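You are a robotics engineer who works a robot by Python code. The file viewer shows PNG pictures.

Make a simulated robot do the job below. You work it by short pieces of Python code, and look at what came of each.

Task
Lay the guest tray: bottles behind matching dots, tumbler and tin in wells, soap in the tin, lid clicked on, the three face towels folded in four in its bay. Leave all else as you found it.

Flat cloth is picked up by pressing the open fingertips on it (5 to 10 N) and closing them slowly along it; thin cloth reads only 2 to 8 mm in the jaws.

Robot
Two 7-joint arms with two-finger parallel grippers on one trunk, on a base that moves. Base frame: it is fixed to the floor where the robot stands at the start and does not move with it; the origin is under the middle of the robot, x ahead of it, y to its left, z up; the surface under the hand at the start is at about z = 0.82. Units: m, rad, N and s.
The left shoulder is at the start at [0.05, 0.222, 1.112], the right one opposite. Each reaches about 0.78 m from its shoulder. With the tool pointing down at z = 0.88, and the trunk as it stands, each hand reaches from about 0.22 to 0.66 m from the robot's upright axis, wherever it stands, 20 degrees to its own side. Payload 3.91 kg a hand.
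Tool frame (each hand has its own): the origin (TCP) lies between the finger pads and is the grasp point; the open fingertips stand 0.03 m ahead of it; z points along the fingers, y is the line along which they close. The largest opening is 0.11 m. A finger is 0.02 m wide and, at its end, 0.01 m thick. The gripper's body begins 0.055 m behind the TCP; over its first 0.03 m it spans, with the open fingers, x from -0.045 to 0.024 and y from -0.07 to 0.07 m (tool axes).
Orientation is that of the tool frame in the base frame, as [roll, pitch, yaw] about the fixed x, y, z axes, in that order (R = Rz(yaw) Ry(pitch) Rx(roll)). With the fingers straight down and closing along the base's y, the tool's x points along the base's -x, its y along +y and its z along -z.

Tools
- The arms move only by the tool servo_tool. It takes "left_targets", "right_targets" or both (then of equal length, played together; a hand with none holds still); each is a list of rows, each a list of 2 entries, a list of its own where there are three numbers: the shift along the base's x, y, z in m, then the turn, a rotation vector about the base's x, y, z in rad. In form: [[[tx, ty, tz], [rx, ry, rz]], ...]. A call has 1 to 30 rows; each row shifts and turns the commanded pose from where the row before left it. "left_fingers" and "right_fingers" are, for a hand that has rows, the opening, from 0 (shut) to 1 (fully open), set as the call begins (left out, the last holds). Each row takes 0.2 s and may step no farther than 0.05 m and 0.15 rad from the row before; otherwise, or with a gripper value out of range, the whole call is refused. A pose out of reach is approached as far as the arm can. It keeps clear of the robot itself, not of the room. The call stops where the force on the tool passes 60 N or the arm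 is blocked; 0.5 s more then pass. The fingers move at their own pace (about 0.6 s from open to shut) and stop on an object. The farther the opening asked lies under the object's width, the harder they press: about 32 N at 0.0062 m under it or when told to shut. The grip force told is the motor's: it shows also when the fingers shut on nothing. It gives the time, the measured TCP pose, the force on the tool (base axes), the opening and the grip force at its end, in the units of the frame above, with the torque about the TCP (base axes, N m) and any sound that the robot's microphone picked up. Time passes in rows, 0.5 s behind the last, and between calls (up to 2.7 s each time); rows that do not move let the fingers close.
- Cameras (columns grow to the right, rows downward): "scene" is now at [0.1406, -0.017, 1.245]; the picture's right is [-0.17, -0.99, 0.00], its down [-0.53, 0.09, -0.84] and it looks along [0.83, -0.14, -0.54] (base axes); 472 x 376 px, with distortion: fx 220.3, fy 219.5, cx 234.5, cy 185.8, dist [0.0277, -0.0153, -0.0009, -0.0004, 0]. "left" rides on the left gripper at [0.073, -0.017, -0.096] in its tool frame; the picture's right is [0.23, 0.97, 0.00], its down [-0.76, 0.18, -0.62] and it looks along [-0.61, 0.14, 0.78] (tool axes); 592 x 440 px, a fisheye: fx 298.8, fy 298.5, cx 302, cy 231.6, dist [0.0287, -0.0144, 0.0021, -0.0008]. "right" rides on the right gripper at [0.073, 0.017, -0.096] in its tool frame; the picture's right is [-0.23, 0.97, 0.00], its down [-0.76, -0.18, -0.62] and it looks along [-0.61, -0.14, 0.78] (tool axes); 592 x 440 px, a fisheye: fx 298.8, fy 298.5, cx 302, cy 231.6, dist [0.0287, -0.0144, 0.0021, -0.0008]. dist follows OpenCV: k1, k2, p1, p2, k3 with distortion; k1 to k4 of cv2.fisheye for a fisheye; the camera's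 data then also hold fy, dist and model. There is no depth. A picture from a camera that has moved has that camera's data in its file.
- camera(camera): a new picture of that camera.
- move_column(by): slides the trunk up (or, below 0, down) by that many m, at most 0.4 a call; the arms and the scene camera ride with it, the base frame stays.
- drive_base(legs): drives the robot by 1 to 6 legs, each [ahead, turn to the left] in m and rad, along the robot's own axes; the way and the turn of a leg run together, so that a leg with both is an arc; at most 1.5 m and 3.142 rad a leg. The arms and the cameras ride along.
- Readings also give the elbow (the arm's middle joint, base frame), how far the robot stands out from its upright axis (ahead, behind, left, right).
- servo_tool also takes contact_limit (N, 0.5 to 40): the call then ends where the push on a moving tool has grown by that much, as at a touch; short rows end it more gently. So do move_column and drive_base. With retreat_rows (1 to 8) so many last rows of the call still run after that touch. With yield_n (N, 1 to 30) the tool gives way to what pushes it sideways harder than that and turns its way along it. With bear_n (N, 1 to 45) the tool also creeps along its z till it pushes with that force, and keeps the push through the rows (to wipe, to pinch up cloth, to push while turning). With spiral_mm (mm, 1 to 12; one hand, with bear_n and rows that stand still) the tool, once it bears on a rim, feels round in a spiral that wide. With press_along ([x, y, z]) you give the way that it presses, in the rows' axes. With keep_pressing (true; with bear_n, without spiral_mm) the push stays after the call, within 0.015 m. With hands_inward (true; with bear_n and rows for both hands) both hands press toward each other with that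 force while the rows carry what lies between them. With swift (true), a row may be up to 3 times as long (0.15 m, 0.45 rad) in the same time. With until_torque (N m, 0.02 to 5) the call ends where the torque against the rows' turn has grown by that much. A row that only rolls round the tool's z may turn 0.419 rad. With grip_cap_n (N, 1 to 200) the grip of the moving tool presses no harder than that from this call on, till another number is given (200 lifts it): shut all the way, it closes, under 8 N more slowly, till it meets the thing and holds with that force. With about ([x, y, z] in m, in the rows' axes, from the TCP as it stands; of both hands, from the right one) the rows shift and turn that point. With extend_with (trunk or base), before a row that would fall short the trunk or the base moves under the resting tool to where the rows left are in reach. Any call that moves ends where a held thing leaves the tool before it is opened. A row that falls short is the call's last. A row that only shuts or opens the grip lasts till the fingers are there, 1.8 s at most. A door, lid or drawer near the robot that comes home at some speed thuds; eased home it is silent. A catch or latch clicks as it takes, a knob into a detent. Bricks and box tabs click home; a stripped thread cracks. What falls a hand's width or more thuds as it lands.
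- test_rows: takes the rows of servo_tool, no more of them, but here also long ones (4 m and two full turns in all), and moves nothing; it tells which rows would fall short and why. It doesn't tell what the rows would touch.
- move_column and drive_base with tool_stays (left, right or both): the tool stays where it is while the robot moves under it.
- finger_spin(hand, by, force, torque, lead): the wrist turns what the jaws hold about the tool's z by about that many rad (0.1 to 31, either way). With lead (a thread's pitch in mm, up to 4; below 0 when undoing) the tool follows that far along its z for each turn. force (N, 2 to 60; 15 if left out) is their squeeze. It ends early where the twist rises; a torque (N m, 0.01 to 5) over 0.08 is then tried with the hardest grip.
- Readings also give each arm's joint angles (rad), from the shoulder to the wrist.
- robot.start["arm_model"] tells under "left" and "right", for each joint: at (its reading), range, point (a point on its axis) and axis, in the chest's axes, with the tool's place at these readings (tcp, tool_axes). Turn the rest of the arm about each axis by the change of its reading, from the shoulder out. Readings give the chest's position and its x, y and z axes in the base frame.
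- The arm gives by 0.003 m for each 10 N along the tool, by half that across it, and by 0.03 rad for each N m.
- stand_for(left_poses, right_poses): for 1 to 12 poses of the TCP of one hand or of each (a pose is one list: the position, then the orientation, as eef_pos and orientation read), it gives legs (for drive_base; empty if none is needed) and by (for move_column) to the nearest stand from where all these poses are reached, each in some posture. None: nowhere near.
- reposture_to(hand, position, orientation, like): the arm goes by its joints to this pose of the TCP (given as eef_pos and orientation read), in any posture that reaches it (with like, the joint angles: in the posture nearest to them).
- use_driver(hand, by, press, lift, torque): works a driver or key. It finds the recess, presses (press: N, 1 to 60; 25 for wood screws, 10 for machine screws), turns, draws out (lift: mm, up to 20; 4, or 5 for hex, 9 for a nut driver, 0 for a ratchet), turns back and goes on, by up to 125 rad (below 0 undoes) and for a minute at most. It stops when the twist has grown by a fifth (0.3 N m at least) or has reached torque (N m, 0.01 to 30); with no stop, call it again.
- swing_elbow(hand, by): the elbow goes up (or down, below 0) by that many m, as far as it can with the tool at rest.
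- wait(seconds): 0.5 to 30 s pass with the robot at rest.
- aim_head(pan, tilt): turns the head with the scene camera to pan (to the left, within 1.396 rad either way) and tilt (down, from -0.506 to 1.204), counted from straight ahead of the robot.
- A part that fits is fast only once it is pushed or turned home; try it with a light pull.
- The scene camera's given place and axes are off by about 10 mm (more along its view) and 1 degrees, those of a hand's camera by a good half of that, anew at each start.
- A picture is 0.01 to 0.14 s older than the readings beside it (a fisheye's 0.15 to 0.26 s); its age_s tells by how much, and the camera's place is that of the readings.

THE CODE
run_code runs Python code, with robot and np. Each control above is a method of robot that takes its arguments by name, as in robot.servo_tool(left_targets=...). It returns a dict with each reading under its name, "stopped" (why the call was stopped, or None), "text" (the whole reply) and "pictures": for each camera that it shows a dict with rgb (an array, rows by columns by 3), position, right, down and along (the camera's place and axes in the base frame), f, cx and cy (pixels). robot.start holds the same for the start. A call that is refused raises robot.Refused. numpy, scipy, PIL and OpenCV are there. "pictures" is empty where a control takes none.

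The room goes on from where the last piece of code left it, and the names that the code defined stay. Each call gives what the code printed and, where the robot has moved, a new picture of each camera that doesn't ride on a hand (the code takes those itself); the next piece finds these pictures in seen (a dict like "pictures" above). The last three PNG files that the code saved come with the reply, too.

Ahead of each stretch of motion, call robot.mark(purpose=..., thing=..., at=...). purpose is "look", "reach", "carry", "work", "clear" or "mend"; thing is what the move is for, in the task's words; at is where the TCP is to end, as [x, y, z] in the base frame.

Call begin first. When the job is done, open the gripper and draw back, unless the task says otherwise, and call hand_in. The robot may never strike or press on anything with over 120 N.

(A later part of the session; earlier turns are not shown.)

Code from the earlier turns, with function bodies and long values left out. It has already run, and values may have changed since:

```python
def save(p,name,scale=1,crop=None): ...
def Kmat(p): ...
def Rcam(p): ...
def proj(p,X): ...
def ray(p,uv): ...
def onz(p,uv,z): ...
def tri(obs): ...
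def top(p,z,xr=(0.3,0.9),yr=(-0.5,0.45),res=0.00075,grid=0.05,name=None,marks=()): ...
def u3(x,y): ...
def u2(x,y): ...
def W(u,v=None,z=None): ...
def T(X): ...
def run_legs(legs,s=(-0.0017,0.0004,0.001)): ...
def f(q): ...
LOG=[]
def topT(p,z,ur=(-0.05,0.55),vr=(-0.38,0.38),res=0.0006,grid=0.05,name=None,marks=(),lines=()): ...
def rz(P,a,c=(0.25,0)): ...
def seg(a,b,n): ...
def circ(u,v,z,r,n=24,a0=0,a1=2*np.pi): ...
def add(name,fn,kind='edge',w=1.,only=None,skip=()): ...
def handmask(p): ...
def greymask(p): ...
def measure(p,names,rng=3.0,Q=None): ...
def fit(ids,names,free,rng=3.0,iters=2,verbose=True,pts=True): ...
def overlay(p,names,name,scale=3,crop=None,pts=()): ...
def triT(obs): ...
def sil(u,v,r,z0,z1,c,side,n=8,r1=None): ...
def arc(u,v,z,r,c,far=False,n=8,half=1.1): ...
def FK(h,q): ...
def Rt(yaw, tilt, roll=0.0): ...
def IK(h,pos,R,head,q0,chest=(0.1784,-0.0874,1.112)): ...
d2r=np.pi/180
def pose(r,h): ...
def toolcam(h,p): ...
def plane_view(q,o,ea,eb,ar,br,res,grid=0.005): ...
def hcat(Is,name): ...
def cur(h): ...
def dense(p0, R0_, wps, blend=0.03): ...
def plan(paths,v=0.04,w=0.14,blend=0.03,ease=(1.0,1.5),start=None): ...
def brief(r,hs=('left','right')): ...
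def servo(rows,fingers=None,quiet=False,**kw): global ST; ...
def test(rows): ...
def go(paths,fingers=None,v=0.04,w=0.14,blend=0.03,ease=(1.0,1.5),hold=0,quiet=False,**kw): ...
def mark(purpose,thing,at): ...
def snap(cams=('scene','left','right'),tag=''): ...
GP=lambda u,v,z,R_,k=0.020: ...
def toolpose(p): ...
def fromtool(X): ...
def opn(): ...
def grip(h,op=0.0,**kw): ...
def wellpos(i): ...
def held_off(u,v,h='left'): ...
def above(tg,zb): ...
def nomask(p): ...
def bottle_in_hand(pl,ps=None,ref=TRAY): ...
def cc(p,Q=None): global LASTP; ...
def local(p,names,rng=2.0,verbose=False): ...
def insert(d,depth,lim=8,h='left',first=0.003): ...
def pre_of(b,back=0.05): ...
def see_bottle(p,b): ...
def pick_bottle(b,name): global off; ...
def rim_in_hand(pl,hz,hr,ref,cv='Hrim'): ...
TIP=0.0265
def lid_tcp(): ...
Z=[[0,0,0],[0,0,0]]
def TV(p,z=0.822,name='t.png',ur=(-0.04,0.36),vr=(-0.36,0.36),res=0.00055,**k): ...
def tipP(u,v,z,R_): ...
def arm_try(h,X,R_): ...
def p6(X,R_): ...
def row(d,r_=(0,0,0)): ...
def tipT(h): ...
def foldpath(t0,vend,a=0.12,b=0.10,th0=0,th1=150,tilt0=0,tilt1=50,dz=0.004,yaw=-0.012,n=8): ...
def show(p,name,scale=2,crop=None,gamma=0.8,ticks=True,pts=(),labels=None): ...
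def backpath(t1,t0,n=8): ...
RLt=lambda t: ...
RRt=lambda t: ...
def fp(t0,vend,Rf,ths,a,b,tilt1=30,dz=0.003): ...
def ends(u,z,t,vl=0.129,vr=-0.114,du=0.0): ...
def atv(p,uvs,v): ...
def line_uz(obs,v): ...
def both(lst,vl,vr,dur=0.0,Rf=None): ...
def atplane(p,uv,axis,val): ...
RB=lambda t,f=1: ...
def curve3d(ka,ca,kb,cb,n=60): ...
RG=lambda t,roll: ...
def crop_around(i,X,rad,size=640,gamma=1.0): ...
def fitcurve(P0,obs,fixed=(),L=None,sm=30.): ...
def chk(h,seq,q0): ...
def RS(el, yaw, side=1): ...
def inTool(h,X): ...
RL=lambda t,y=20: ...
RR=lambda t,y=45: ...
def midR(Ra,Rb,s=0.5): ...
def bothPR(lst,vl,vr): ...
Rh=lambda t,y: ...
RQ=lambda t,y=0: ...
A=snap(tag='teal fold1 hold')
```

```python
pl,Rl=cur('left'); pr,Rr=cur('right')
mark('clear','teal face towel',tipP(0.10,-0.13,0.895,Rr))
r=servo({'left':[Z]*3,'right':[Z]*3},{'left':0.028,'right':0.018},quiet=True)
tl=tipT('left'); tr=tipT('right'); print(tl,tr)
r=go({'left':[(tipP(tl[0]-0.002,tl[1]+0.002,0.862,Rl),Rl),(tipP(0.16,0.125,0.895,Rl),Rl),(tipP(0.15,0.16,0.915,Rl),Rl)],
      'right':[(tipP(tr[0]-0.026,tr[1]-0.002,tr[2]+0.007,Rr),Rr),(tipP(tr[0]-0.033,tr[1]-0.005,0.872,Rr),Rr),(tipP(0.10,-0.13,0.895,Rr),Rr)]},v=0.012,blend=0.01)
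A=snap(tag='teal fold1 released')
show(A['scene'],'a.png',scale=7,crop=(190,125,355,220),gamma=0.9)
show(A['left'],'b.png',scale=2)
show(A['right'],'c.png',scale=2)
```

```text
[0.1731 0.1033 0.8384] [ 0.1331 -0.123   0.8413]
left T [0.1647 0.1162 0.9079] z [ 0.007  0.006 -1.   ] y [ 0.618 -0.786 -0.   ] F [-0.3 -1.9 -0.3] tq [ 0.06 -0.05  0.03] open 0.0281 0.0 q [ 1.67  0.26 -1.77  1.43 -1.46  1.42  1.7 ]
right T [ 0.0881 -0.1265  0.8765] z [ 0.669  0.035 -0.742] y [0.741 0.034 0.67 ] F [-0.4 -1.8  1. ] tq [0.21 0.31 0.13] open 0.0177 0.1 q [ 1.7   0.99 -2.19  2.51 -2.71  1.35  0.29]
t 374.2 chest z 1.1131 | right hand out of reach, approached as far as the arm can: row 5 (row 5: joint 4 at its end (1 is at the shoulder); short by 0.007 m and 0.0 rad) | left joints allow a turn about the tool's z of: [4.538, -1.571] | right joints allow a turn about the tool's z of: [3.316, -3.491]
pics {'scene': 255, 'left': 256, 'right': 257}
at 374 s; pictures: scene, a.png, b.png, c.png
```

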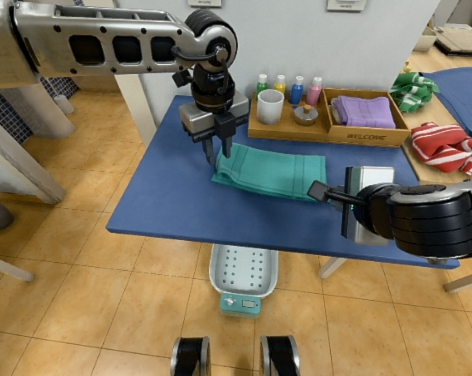

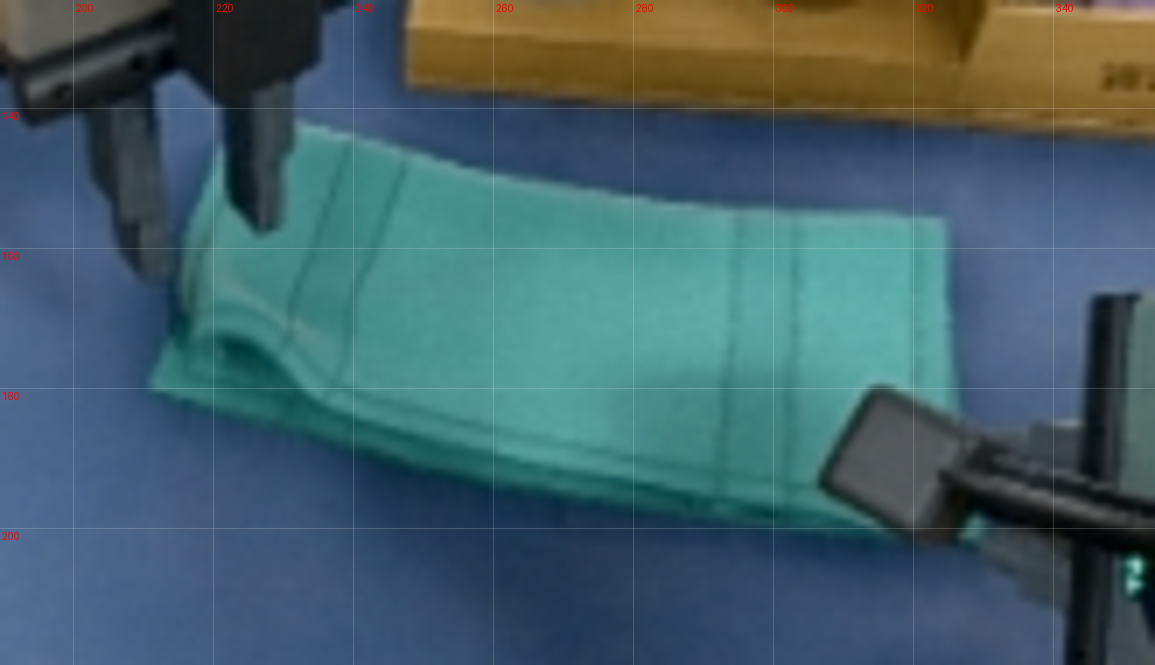

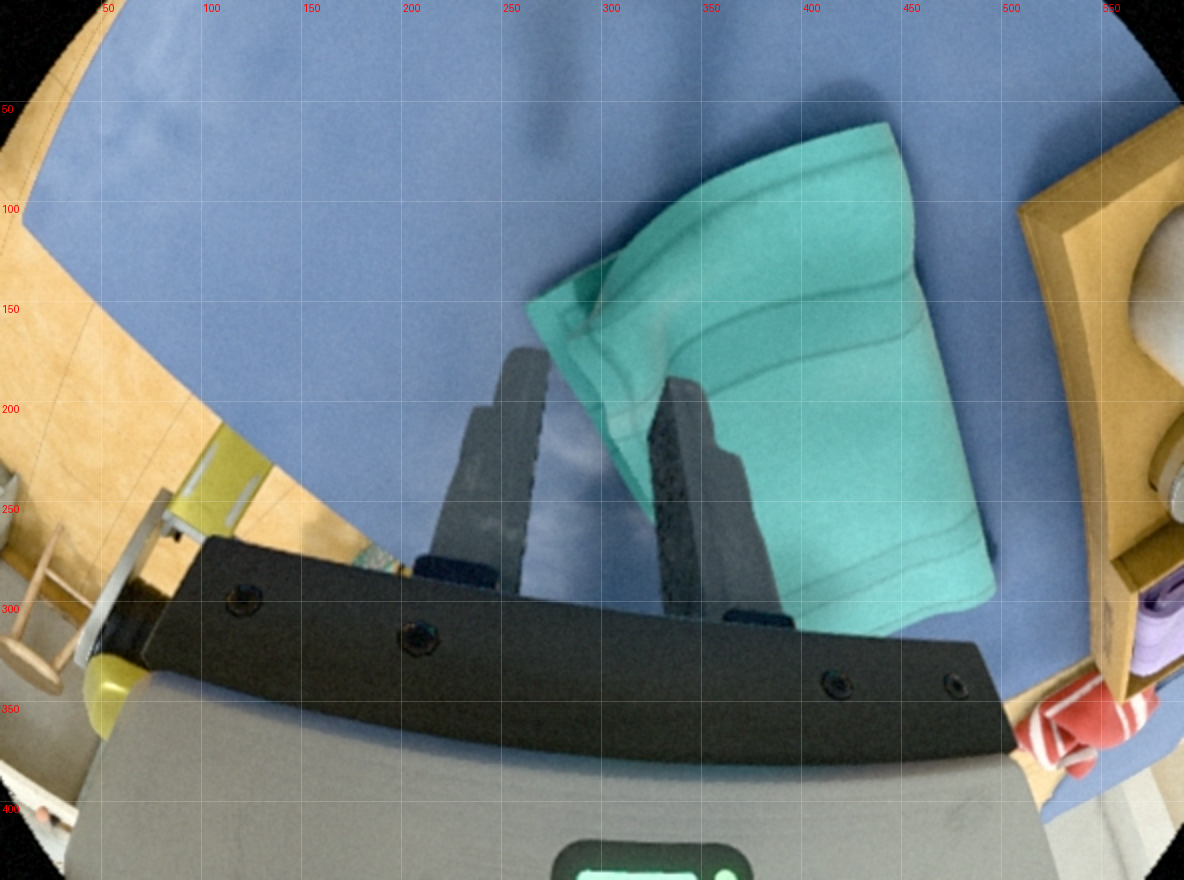

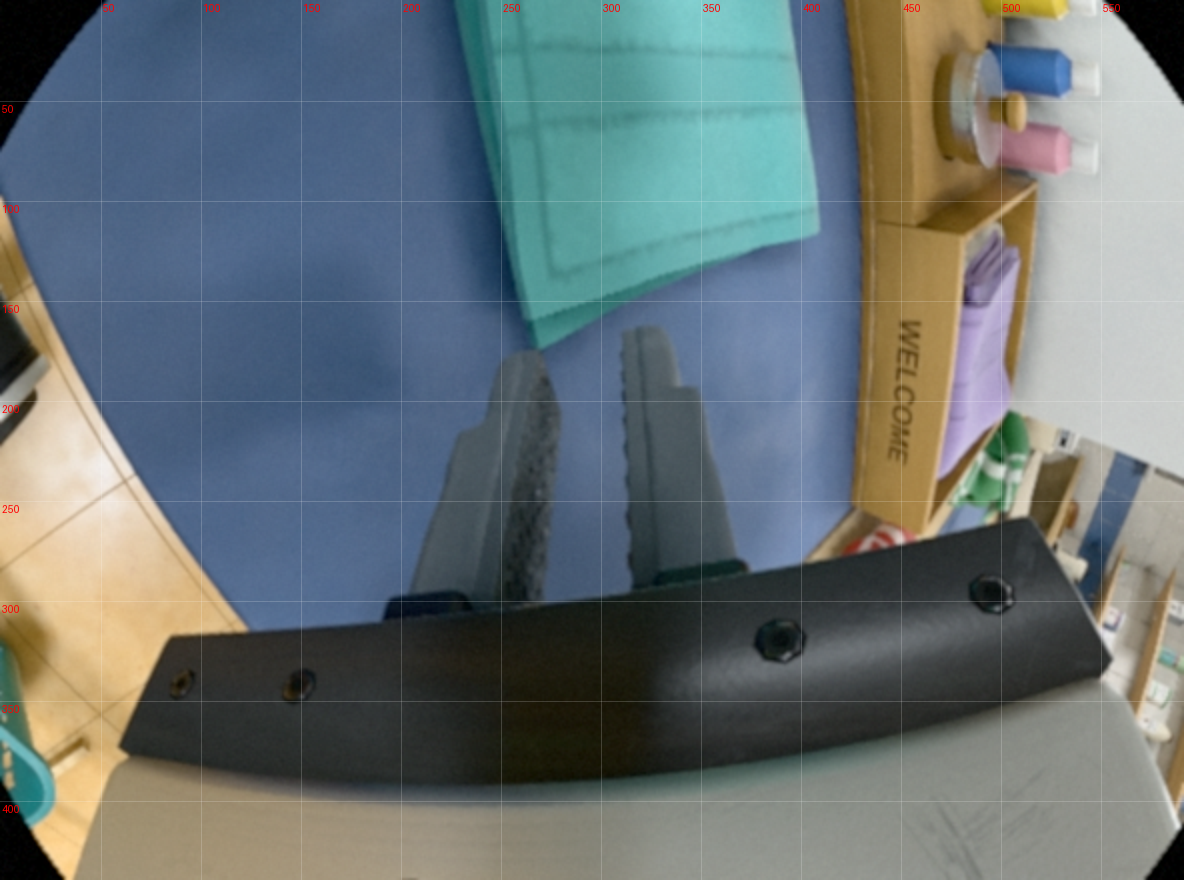

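```python
TV(A['scene'],0.828,'a.png',ur=(0.06,0.33),vr=(-0.19,0.19),res=0.00035)
TV(A['left'],0.828,'b.png',ur=(0.06,0.33),vr=(-0.19,0.19),res=0.00035)
show(A['left'],'c.png',scale=7,crop=(250,100,390,240))
print(triT([(255,(210.7,179.5)),(256,(262.5,152))]))
print(triT([(255,(324.6,155.8)),(257,(408.5,115.5))]))
print(atplane(A['right'],np.array([(262,161),(268,173.5)],float),2,0.83).round(3))
print(atplane(A['left'],np.array([(443,61)],float),2,0.835).round(3))
```

```text
(array([0.1482, 0.1341, 0.8273]), [[0.0, -0.0], [-0.0, -0.0]])
(array([ 0.2421, -0.1309,  0.8373]), [[-0.1, 0.0], [0.1, 0.3]])
[[ 0.108 -0.117  0.83 ]
 [ 0.11  -0.125  0.83 ]]
[[0.275 0.118 0.835]]
at 374 s; pictures: a.png, b.png, c.png
```

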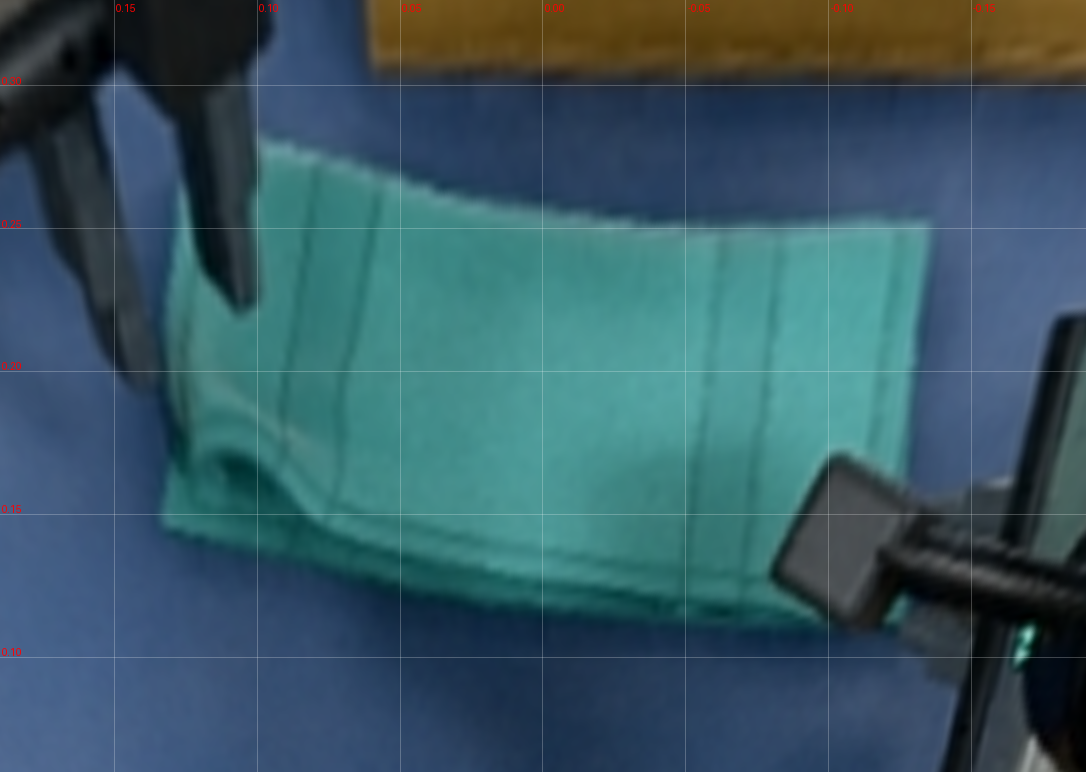

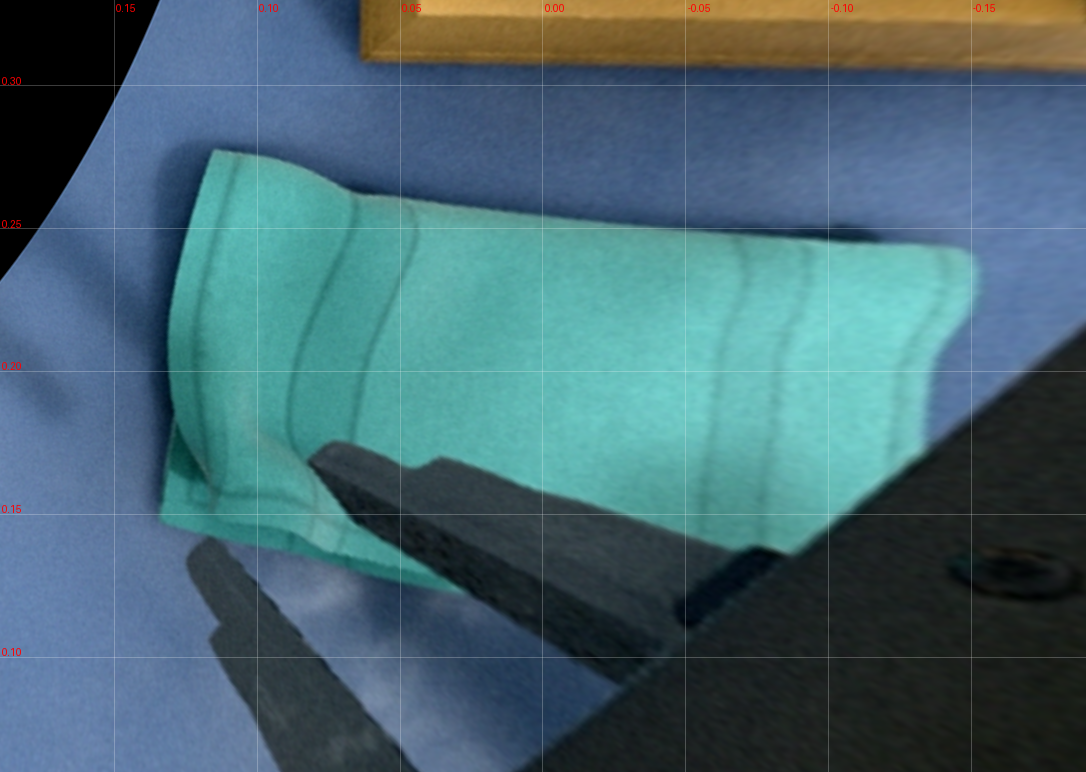

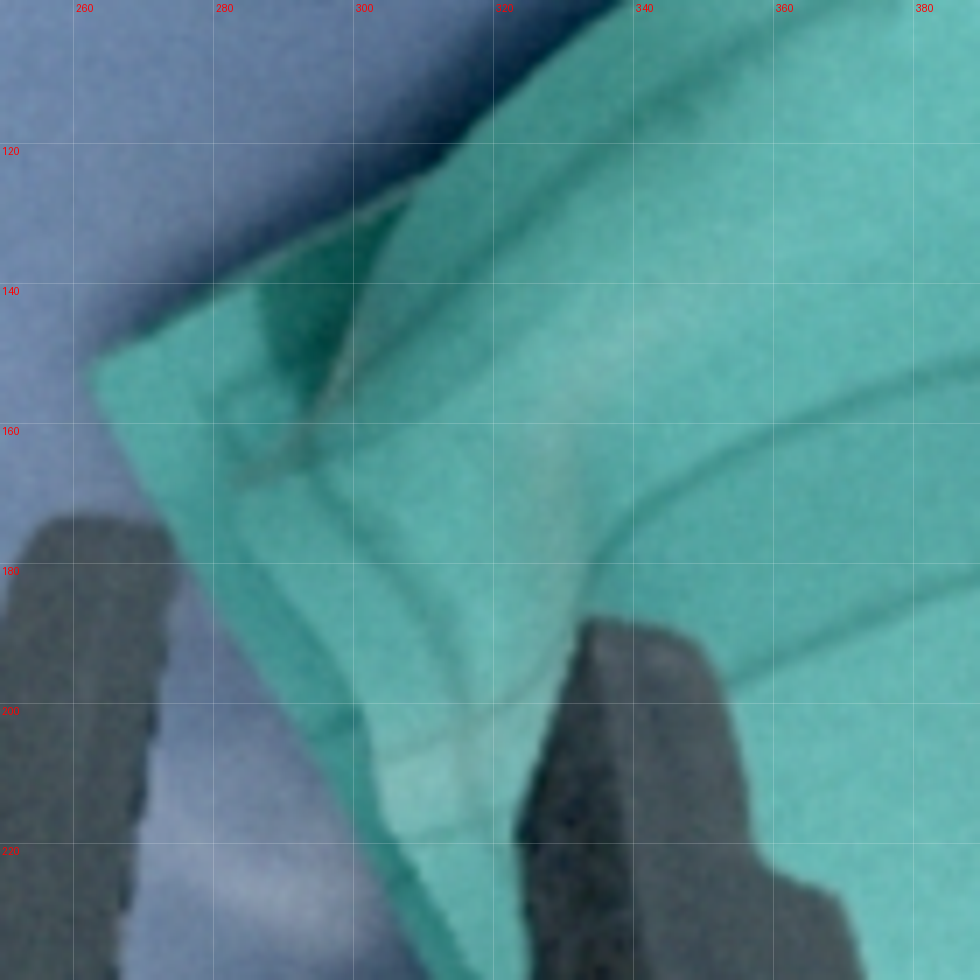

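```python
Rp=Rt(-0.12,0)
pr,Rr=cur('right'); pl,Rl=cur('left'); print(tipT('right'),tipT('left'))
appr=[(tipP(0.135,-0.10,0.90,midR(Rr,Rp,0.3)),midR(Rr,Rp,0.3)),(tipP(0.185,-0.01,0.895,Rp),Rp),(tipP(0.187,0.002,0.865,Rp),Rp),(tipP(0.187,0.002,0.835,Rp),Rp)]
rows=plan({'right':appr},v=0.03); t=test(rows)
for sgn in (-1,1):
    carry=[(0.175,-0.01,0.90,Rp),(0.17,-0.05,0.995,Rt(-0.1,5*d2r,sgn*10*d2r)),(0.25,-0.215,1.04,RG(22,sgn*65)),(0.36,-0.243,1.04,RG(38,sgn*90)),(0.448,-0.243,1.02,RG(46,sgn*90)),(0.466,-0.243,1.005,RG(48,sgn*90)),(0.42,-0.243,0.985,RG(46,sgn*90)),(0.385,-0.243,0.962,RG(40,sgn*90)),(0.358,-0.243,0.933,RG(33,sgn*90)),(0.346,-0.243,0.90,RG(27,sgn*90))]
    rows=plan({'right':appr+[(tipP(u,v,z,R_),R_) for u,v,z,R_ in carry]},v=0.04); print(sgn); t=test(rows)
show(A['scene'],'a.png',scale=9,crop=(310,75,425,155),gamma=0.9)
```

```text
[ 0.1058 -0.1256  0.8568] [0.1649 0.1164 0.8814]
test 17 rows: every row is in reach
-1
test 38 rows: every row is in reach
1
test 37 rows: every row is in reach
at 374 s; pictures: scene, a.png
```

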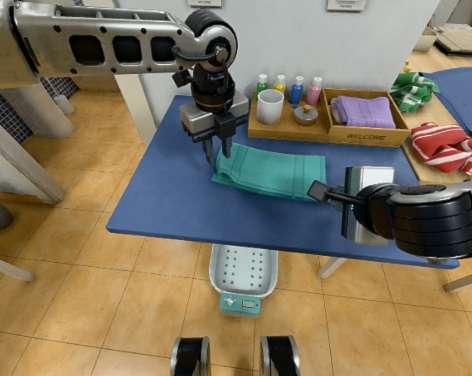

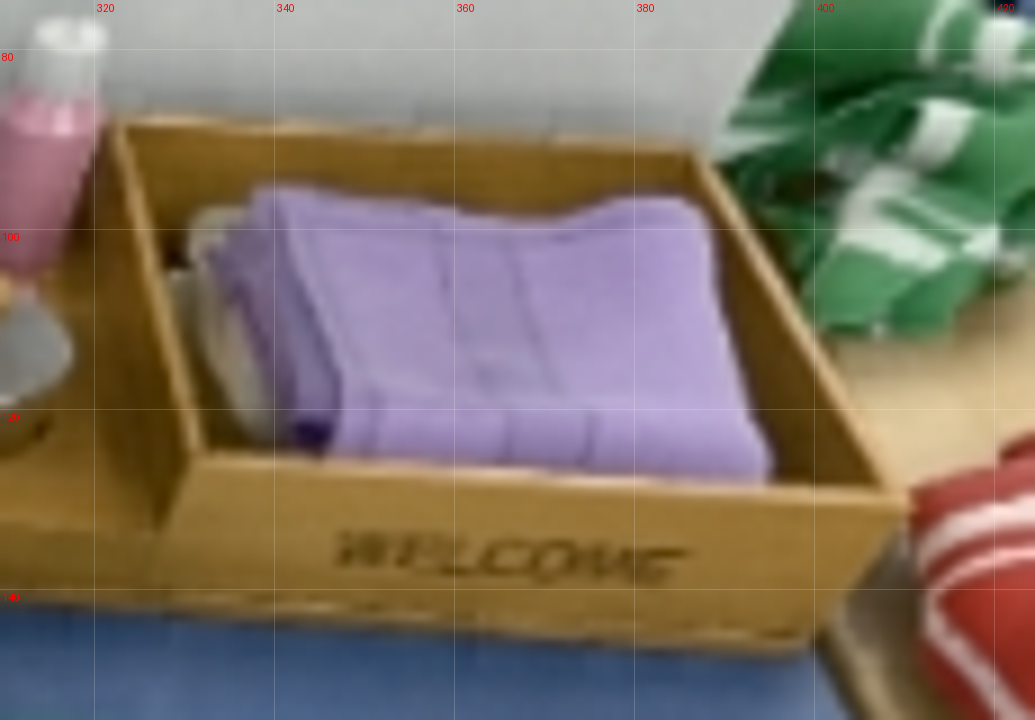

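```python
mark('reach','teal face towel',tipP(0.187,0.002,0.835,Rp))
pl,Rl=cur('left')
Rl2=Rh(0,25)
r=go({'right':appr[:3],
      'left':[(tipP(0.13,0.19,0.93,Rl),Rl),(tipP(0.09,0.245,0.97,Rl2),Rl2),(tipP(0.08,0.25,0.975,Rl2),Rl2)]},{'right':0.066},v=0.035)
A=snap(tag='teal above pinch2')
TV(A['right'],0.829,'a.png',ur=(0.06,0.33),vr=(-0.19,0.19),res=0.00035)
show(A['scene'],'b.png',scale=5,crop=(180,100,400,230),gamma=0.9)
print(tipT('right'))
```

```text
right T [0.1867 0.0013 0.8913] z [-0.004  0.    -1.   ] y [-0.12  -0.993  0.   ] F [-1.4  0.  -1.1] tq [ 0.03  0.06 -0.08] open 0.0655 0.0 q [ 1.55  0.43 -1.64  1.48 -1.58  1.49  1.3 ]
left T [0.0793 0.2505 1.0023] z [ 0.001 -0.006 -1.   ] y [ 0.421 -0.907  0.006] F [ 2.   0.5 -1.1] tq [0.04 0.3  0.06] open 0.0281 0.1 q [ 1.89  0.8  -1.69  1.91 -1.32  1.6   1.42]
t 377.9 chest z 1.1119 | left joints allow a turn about the tool's z of: [4.363, -1.571] | right joints allow a turn about the tool's z of: [1.571, -4.189]
pics {'scene': 258, 'left': 259, 'right': 260}
[0.1866 0.0013 0.8648]
at 378 s; pictures: scene, a.png, b.png
```

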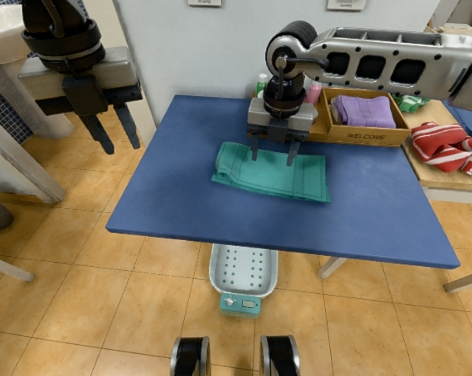

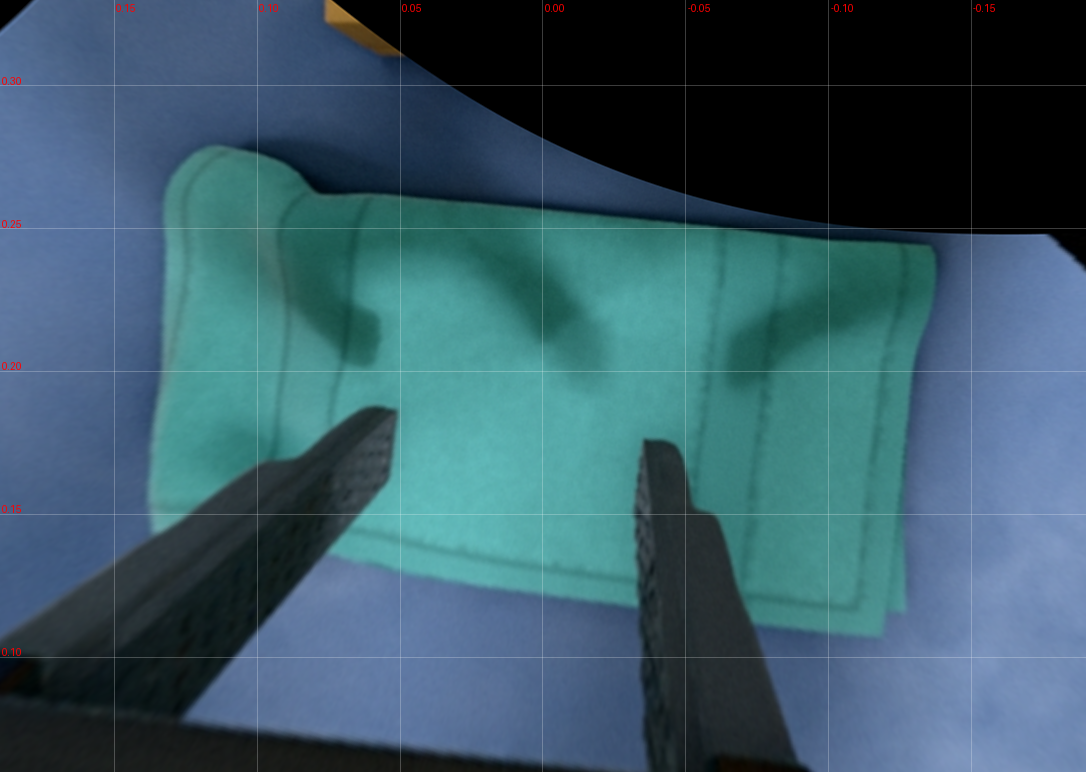

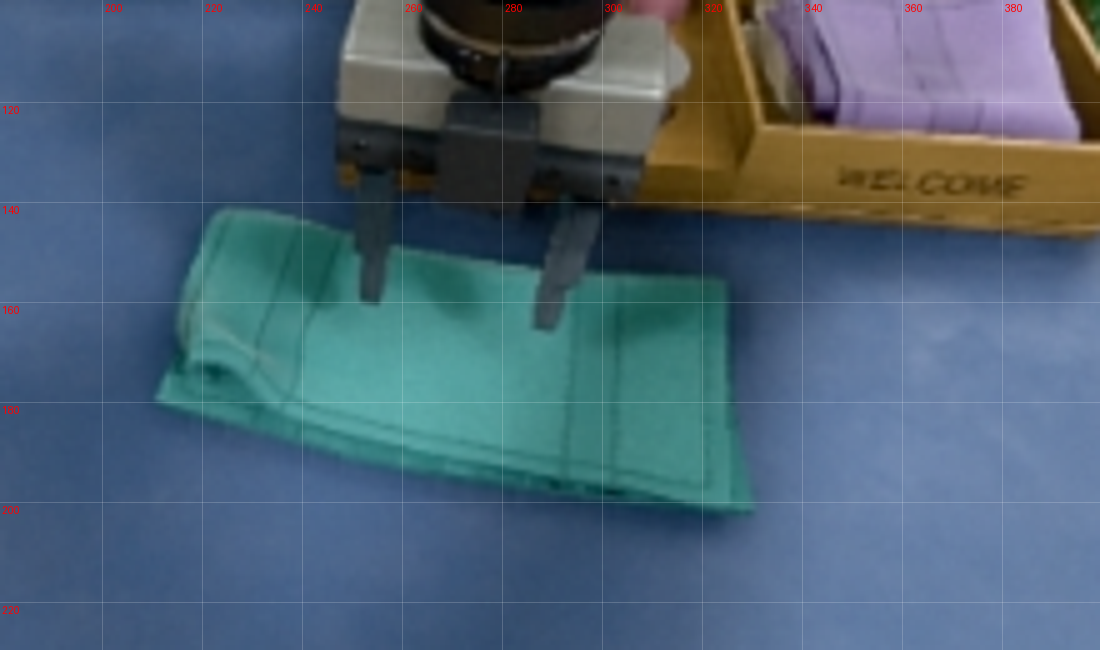

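```python
mark('reach','teal face towel',tipP(0.189,0.004,0.826,Rp))
r=go({'right':[(tipP(0.189,0.004,0.85,Rp),Rp),(tipP(0.189,0.004,0.832,Rp),Rp)]},v=0.015,quiet=True)
mark('work','teal face towel',tipP(0.189,0.004,0.824,Rp))
r=servo({'right':[Z]*3},bear_n=9); print(tipT('right'))
r=servo({'right':[Z]*8},{'right':0},bear_n=9,grip_cap_n=32); print(tipT('right'))
A=snap(('scene','right'),tag='teal pinch2')
show(A['right'],'a.png',scale=2)
show(A['scene'],'b.png',scale=5,crop=(180,100,400,230),gamma=0.9)
```

```text
right T [0.189  0.0041 0.8568] z [ 0.     0.002 -1.   ] y [-0.12  -0.993 -0.002] F [-0.9 -1.7  6.5] tq [0.26 0.27 0.01] open 0.0655 0.3 q [ 1.49  0.41 -1.67  1.45 -1.63  1.43  1.29]
t 379.8 chest z 1.112 | right joints allow a turn about the tool's z of: [1.745, -4.189]
[0.189  0.0042 0.8303]
right T [0.1895 0.004  0.8564] z [ 0.003  0.    -1.   ] y [-0.123 -0.992 -0.   ] F [-3.4 -3.   9.7] tq [-0.03 -0.23 -0.03] open 0.0104 31.4 q [ 1.49  0.4  -1.67  1.45 -1.63  1.43  1.29]
t 383.3 chest z 1.1119 | right joints allow a turn about the tool's z of: [1.745, -4.189]
[0.1896 0.004  0.8299]
pics {'scene': 261, 'right': 262}
at 383 s; pictures: scene, a.png, b.png
```

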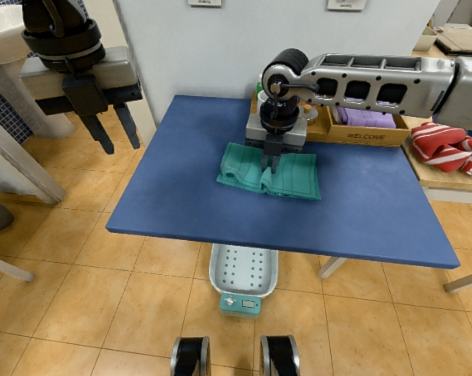

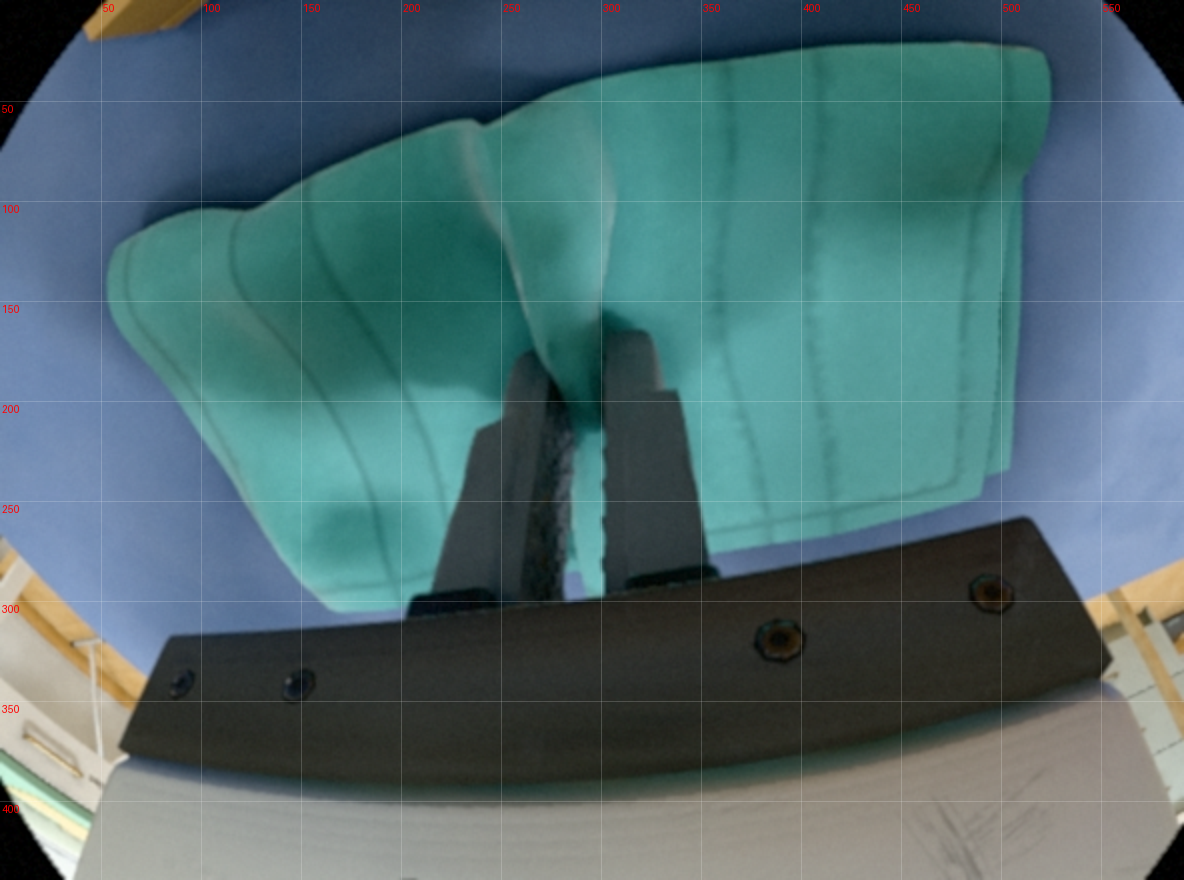

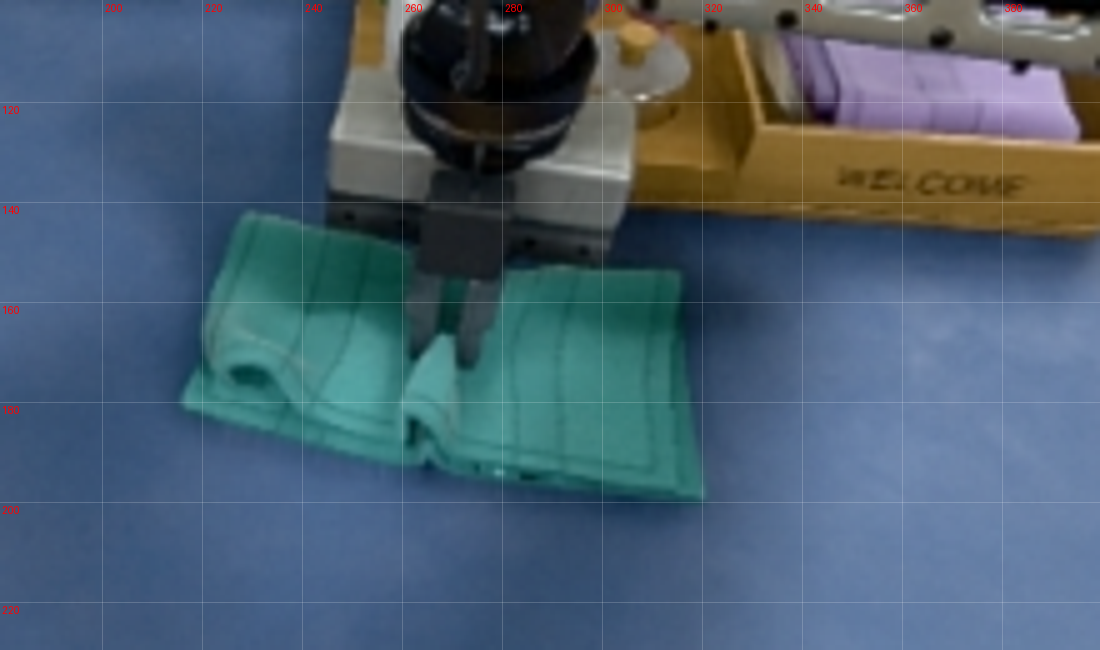

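```python
carry=[(0.189,0.002,0.90,Rp),(0.185,-0.03,0.995,Rt(-0.1,3*d2r,-8*d2r)),(0.25,-0.215,1.04,RG(22,-65)),(0.36,-0.243,1.04,RG(38,-90)),(0.44,-0.243,1.025,RG(46,-90))]
mark('carry','teal face towel',tipP(0.44,-0.243,1.025,RG(46,-90)))
r=go({'right':[(tipP(u,v,z,R_),R_) for u,v,z,R_ in carry]},v=0.028,w=0.12,blend=0.04,ease=(2,3))
A=snap(tag='teal above bay')
show(A['right'],'a.png',scale=2)
show(A['scene'],'b.png',scale=6,crop=(290,0,472,160),gamma=0.9)
show(A['left'],'c.png',scale=2)
print(tipT('right'))
```

```text
right T [ 0.4205 -0.2421  1.0384] z [ 0.718 -0.007 -0.696] y [ 0.696 -0.007  0.718] F [-1.3 -0.9  0.7] tq [0.19 0.35 0.17] open 0.0086 26.0 q [ 1.66  0.76 -1.52  1.09 -1.96  0.99 -1.02]
t 388.7 chest z 1.1126 | right joints allow a turn about the tool's z of: [4.189, -1.92]
pics {'scene': 263, 'left': 264, 'right': 265}
[ 0.4396 -0.2423  1.02  ]
at 389 s; pictures: scene, a.png, b.png, c.png
```

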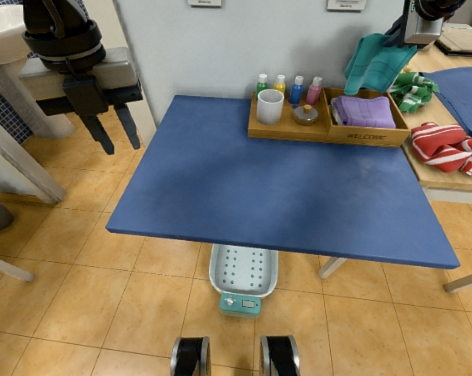

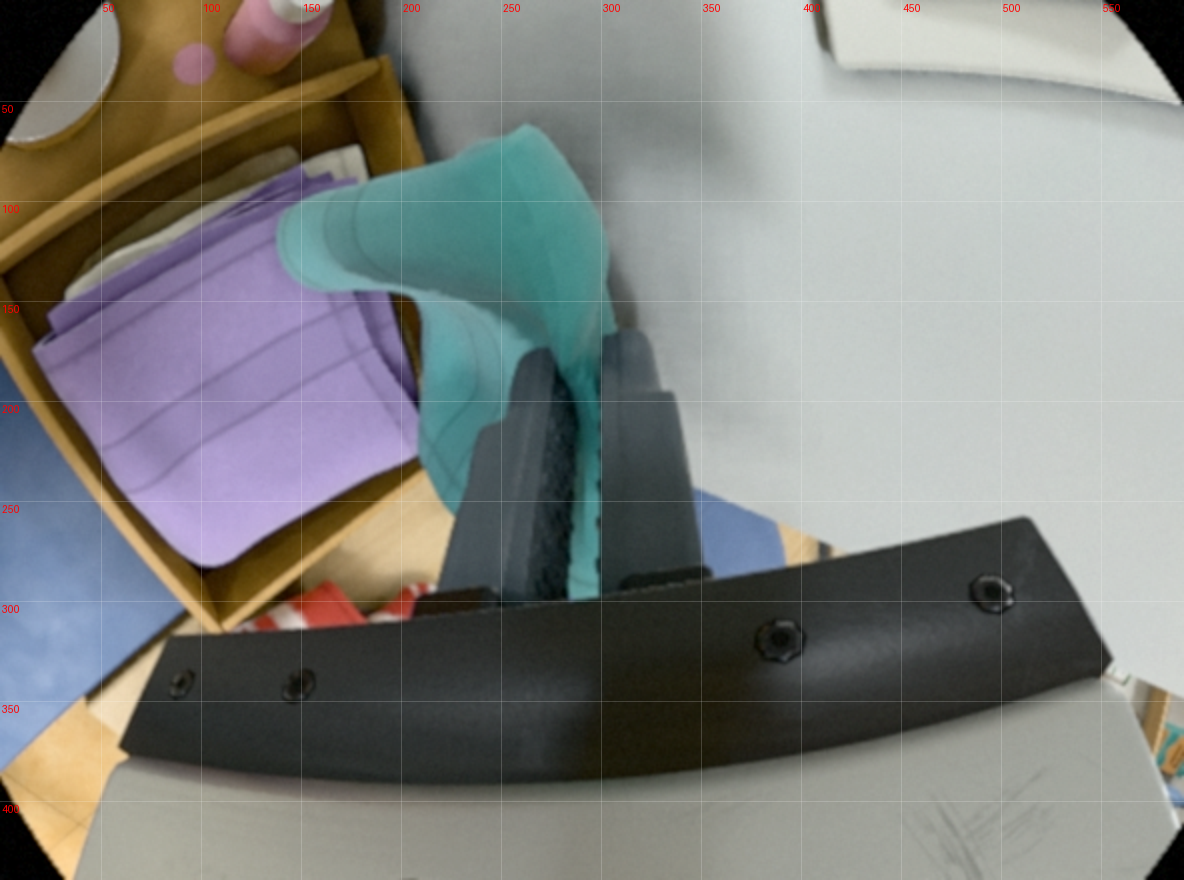

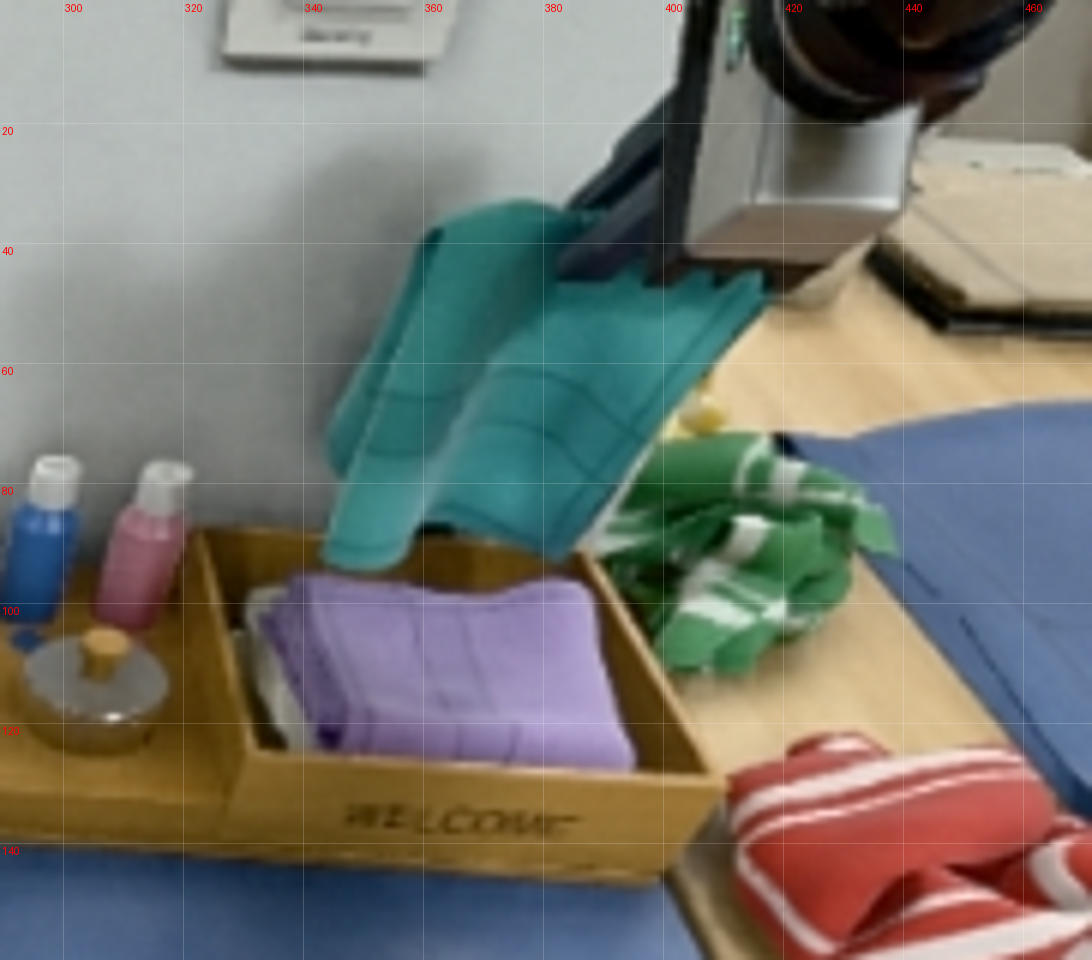

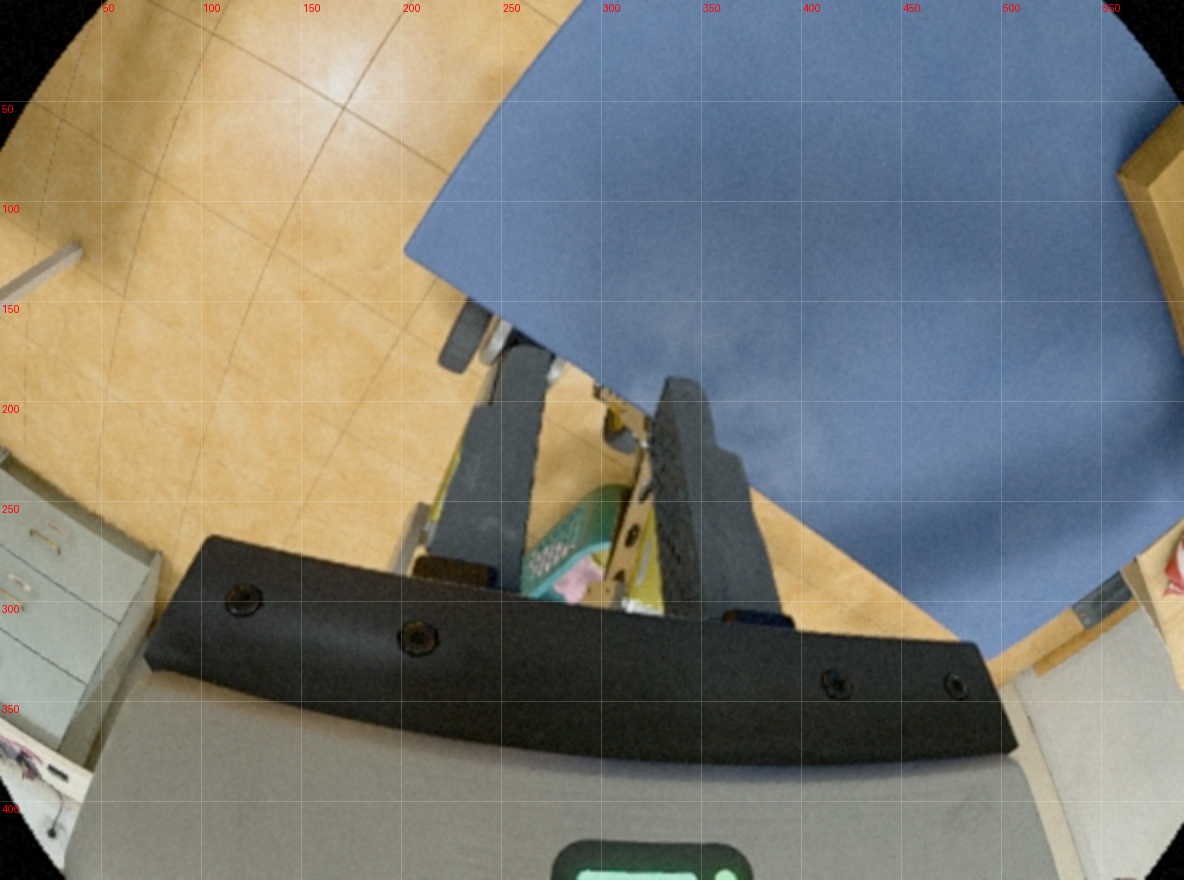

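```python
for p in LOG[150:232]:
    if p['cam']=='scene':
        s=p['st']; 
        try:
            p_,R_=pose(s,'right'); print(p['id'],p['tag'],T(p_+TIP*R_[:,2]).round(3),round(np.degrees(np.arccos(-R_[2,2]))))
        except Exception as e: print(p['id'],p['tag'])
show(A['scene'],'b.png',scale=10,crop=(325,20,430,115),gamma=0.8)
show(A['right'],'a.png',scale=5,crop=(110,40,340,280))
```

```text
150 hangA2 [ 0.055 -0.462  0.895] 45
153 hangA3 [ 0.022 -0.358  1.125] 45
155 hangA4 [ 0.189 -0.089  1.125] 45
158 hangA5 [ 0.189 -0.089  1.125] 45
160 hangA6 [ 0.189 -0.089  1.125] 45
162 preB [ 0.189 -0.089  1.125] 45
164 inB [ 0.189 -0.089  1.125] 45
166 gripB [ 0.189 -0.089  1.125] 45
169 pullP [ 0.189 -0.088  1.125] 45
172 pullP2 [ 0.189 -0.089  1.125] 45
175 hangP [ 0.035 -0.148  1.112] 14
178 hangP2 [ 0.035 -0.148  1.112] 14
181 farP [ 0.228 -0.148  0.928] 22
184 retP [ 0.097 -0.157  0.841] 45
187 relP [ 0.073 -0.181  0.881] 45
190 midP [ 0.133 -0.036  0.886] 0
193 pinchP [ 0.13  -0.035  0.83 ] 1
195 overbayP [ 0.448 -0.243  0.989] 46
197 overbayP2 [ 0.448 -0.243  0.989] 46
199 layP [ 0.346 -0.244  0.885] 27
201 relP2 [ 0.345 -0.242  0.878] 19
203 stack2 [ 0.3   -0.242  0.966] 17
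206 preF [ 0.3   -0.242  0.965] 17
211 hangF [ 0.12  -0.06   0.975] 72
214 hangF2 [ 0.12  -0.06   0.975] 72
217 preG [0.234 0.052 0.972] 86
219 inG [0.252 0.088 0.973] 86
221 gripG [0.252 0.088 0.973] 86
223 hangT [ 0.035 -0.13   1.112] 14
226 back1 [0.193 0.037 0.973] 86
228 back2 [0.192 0.037 0.973] 86
231 back3 [0.192 0.037 0.973] 86
at 389 s; pictures: b.png, a.png
```

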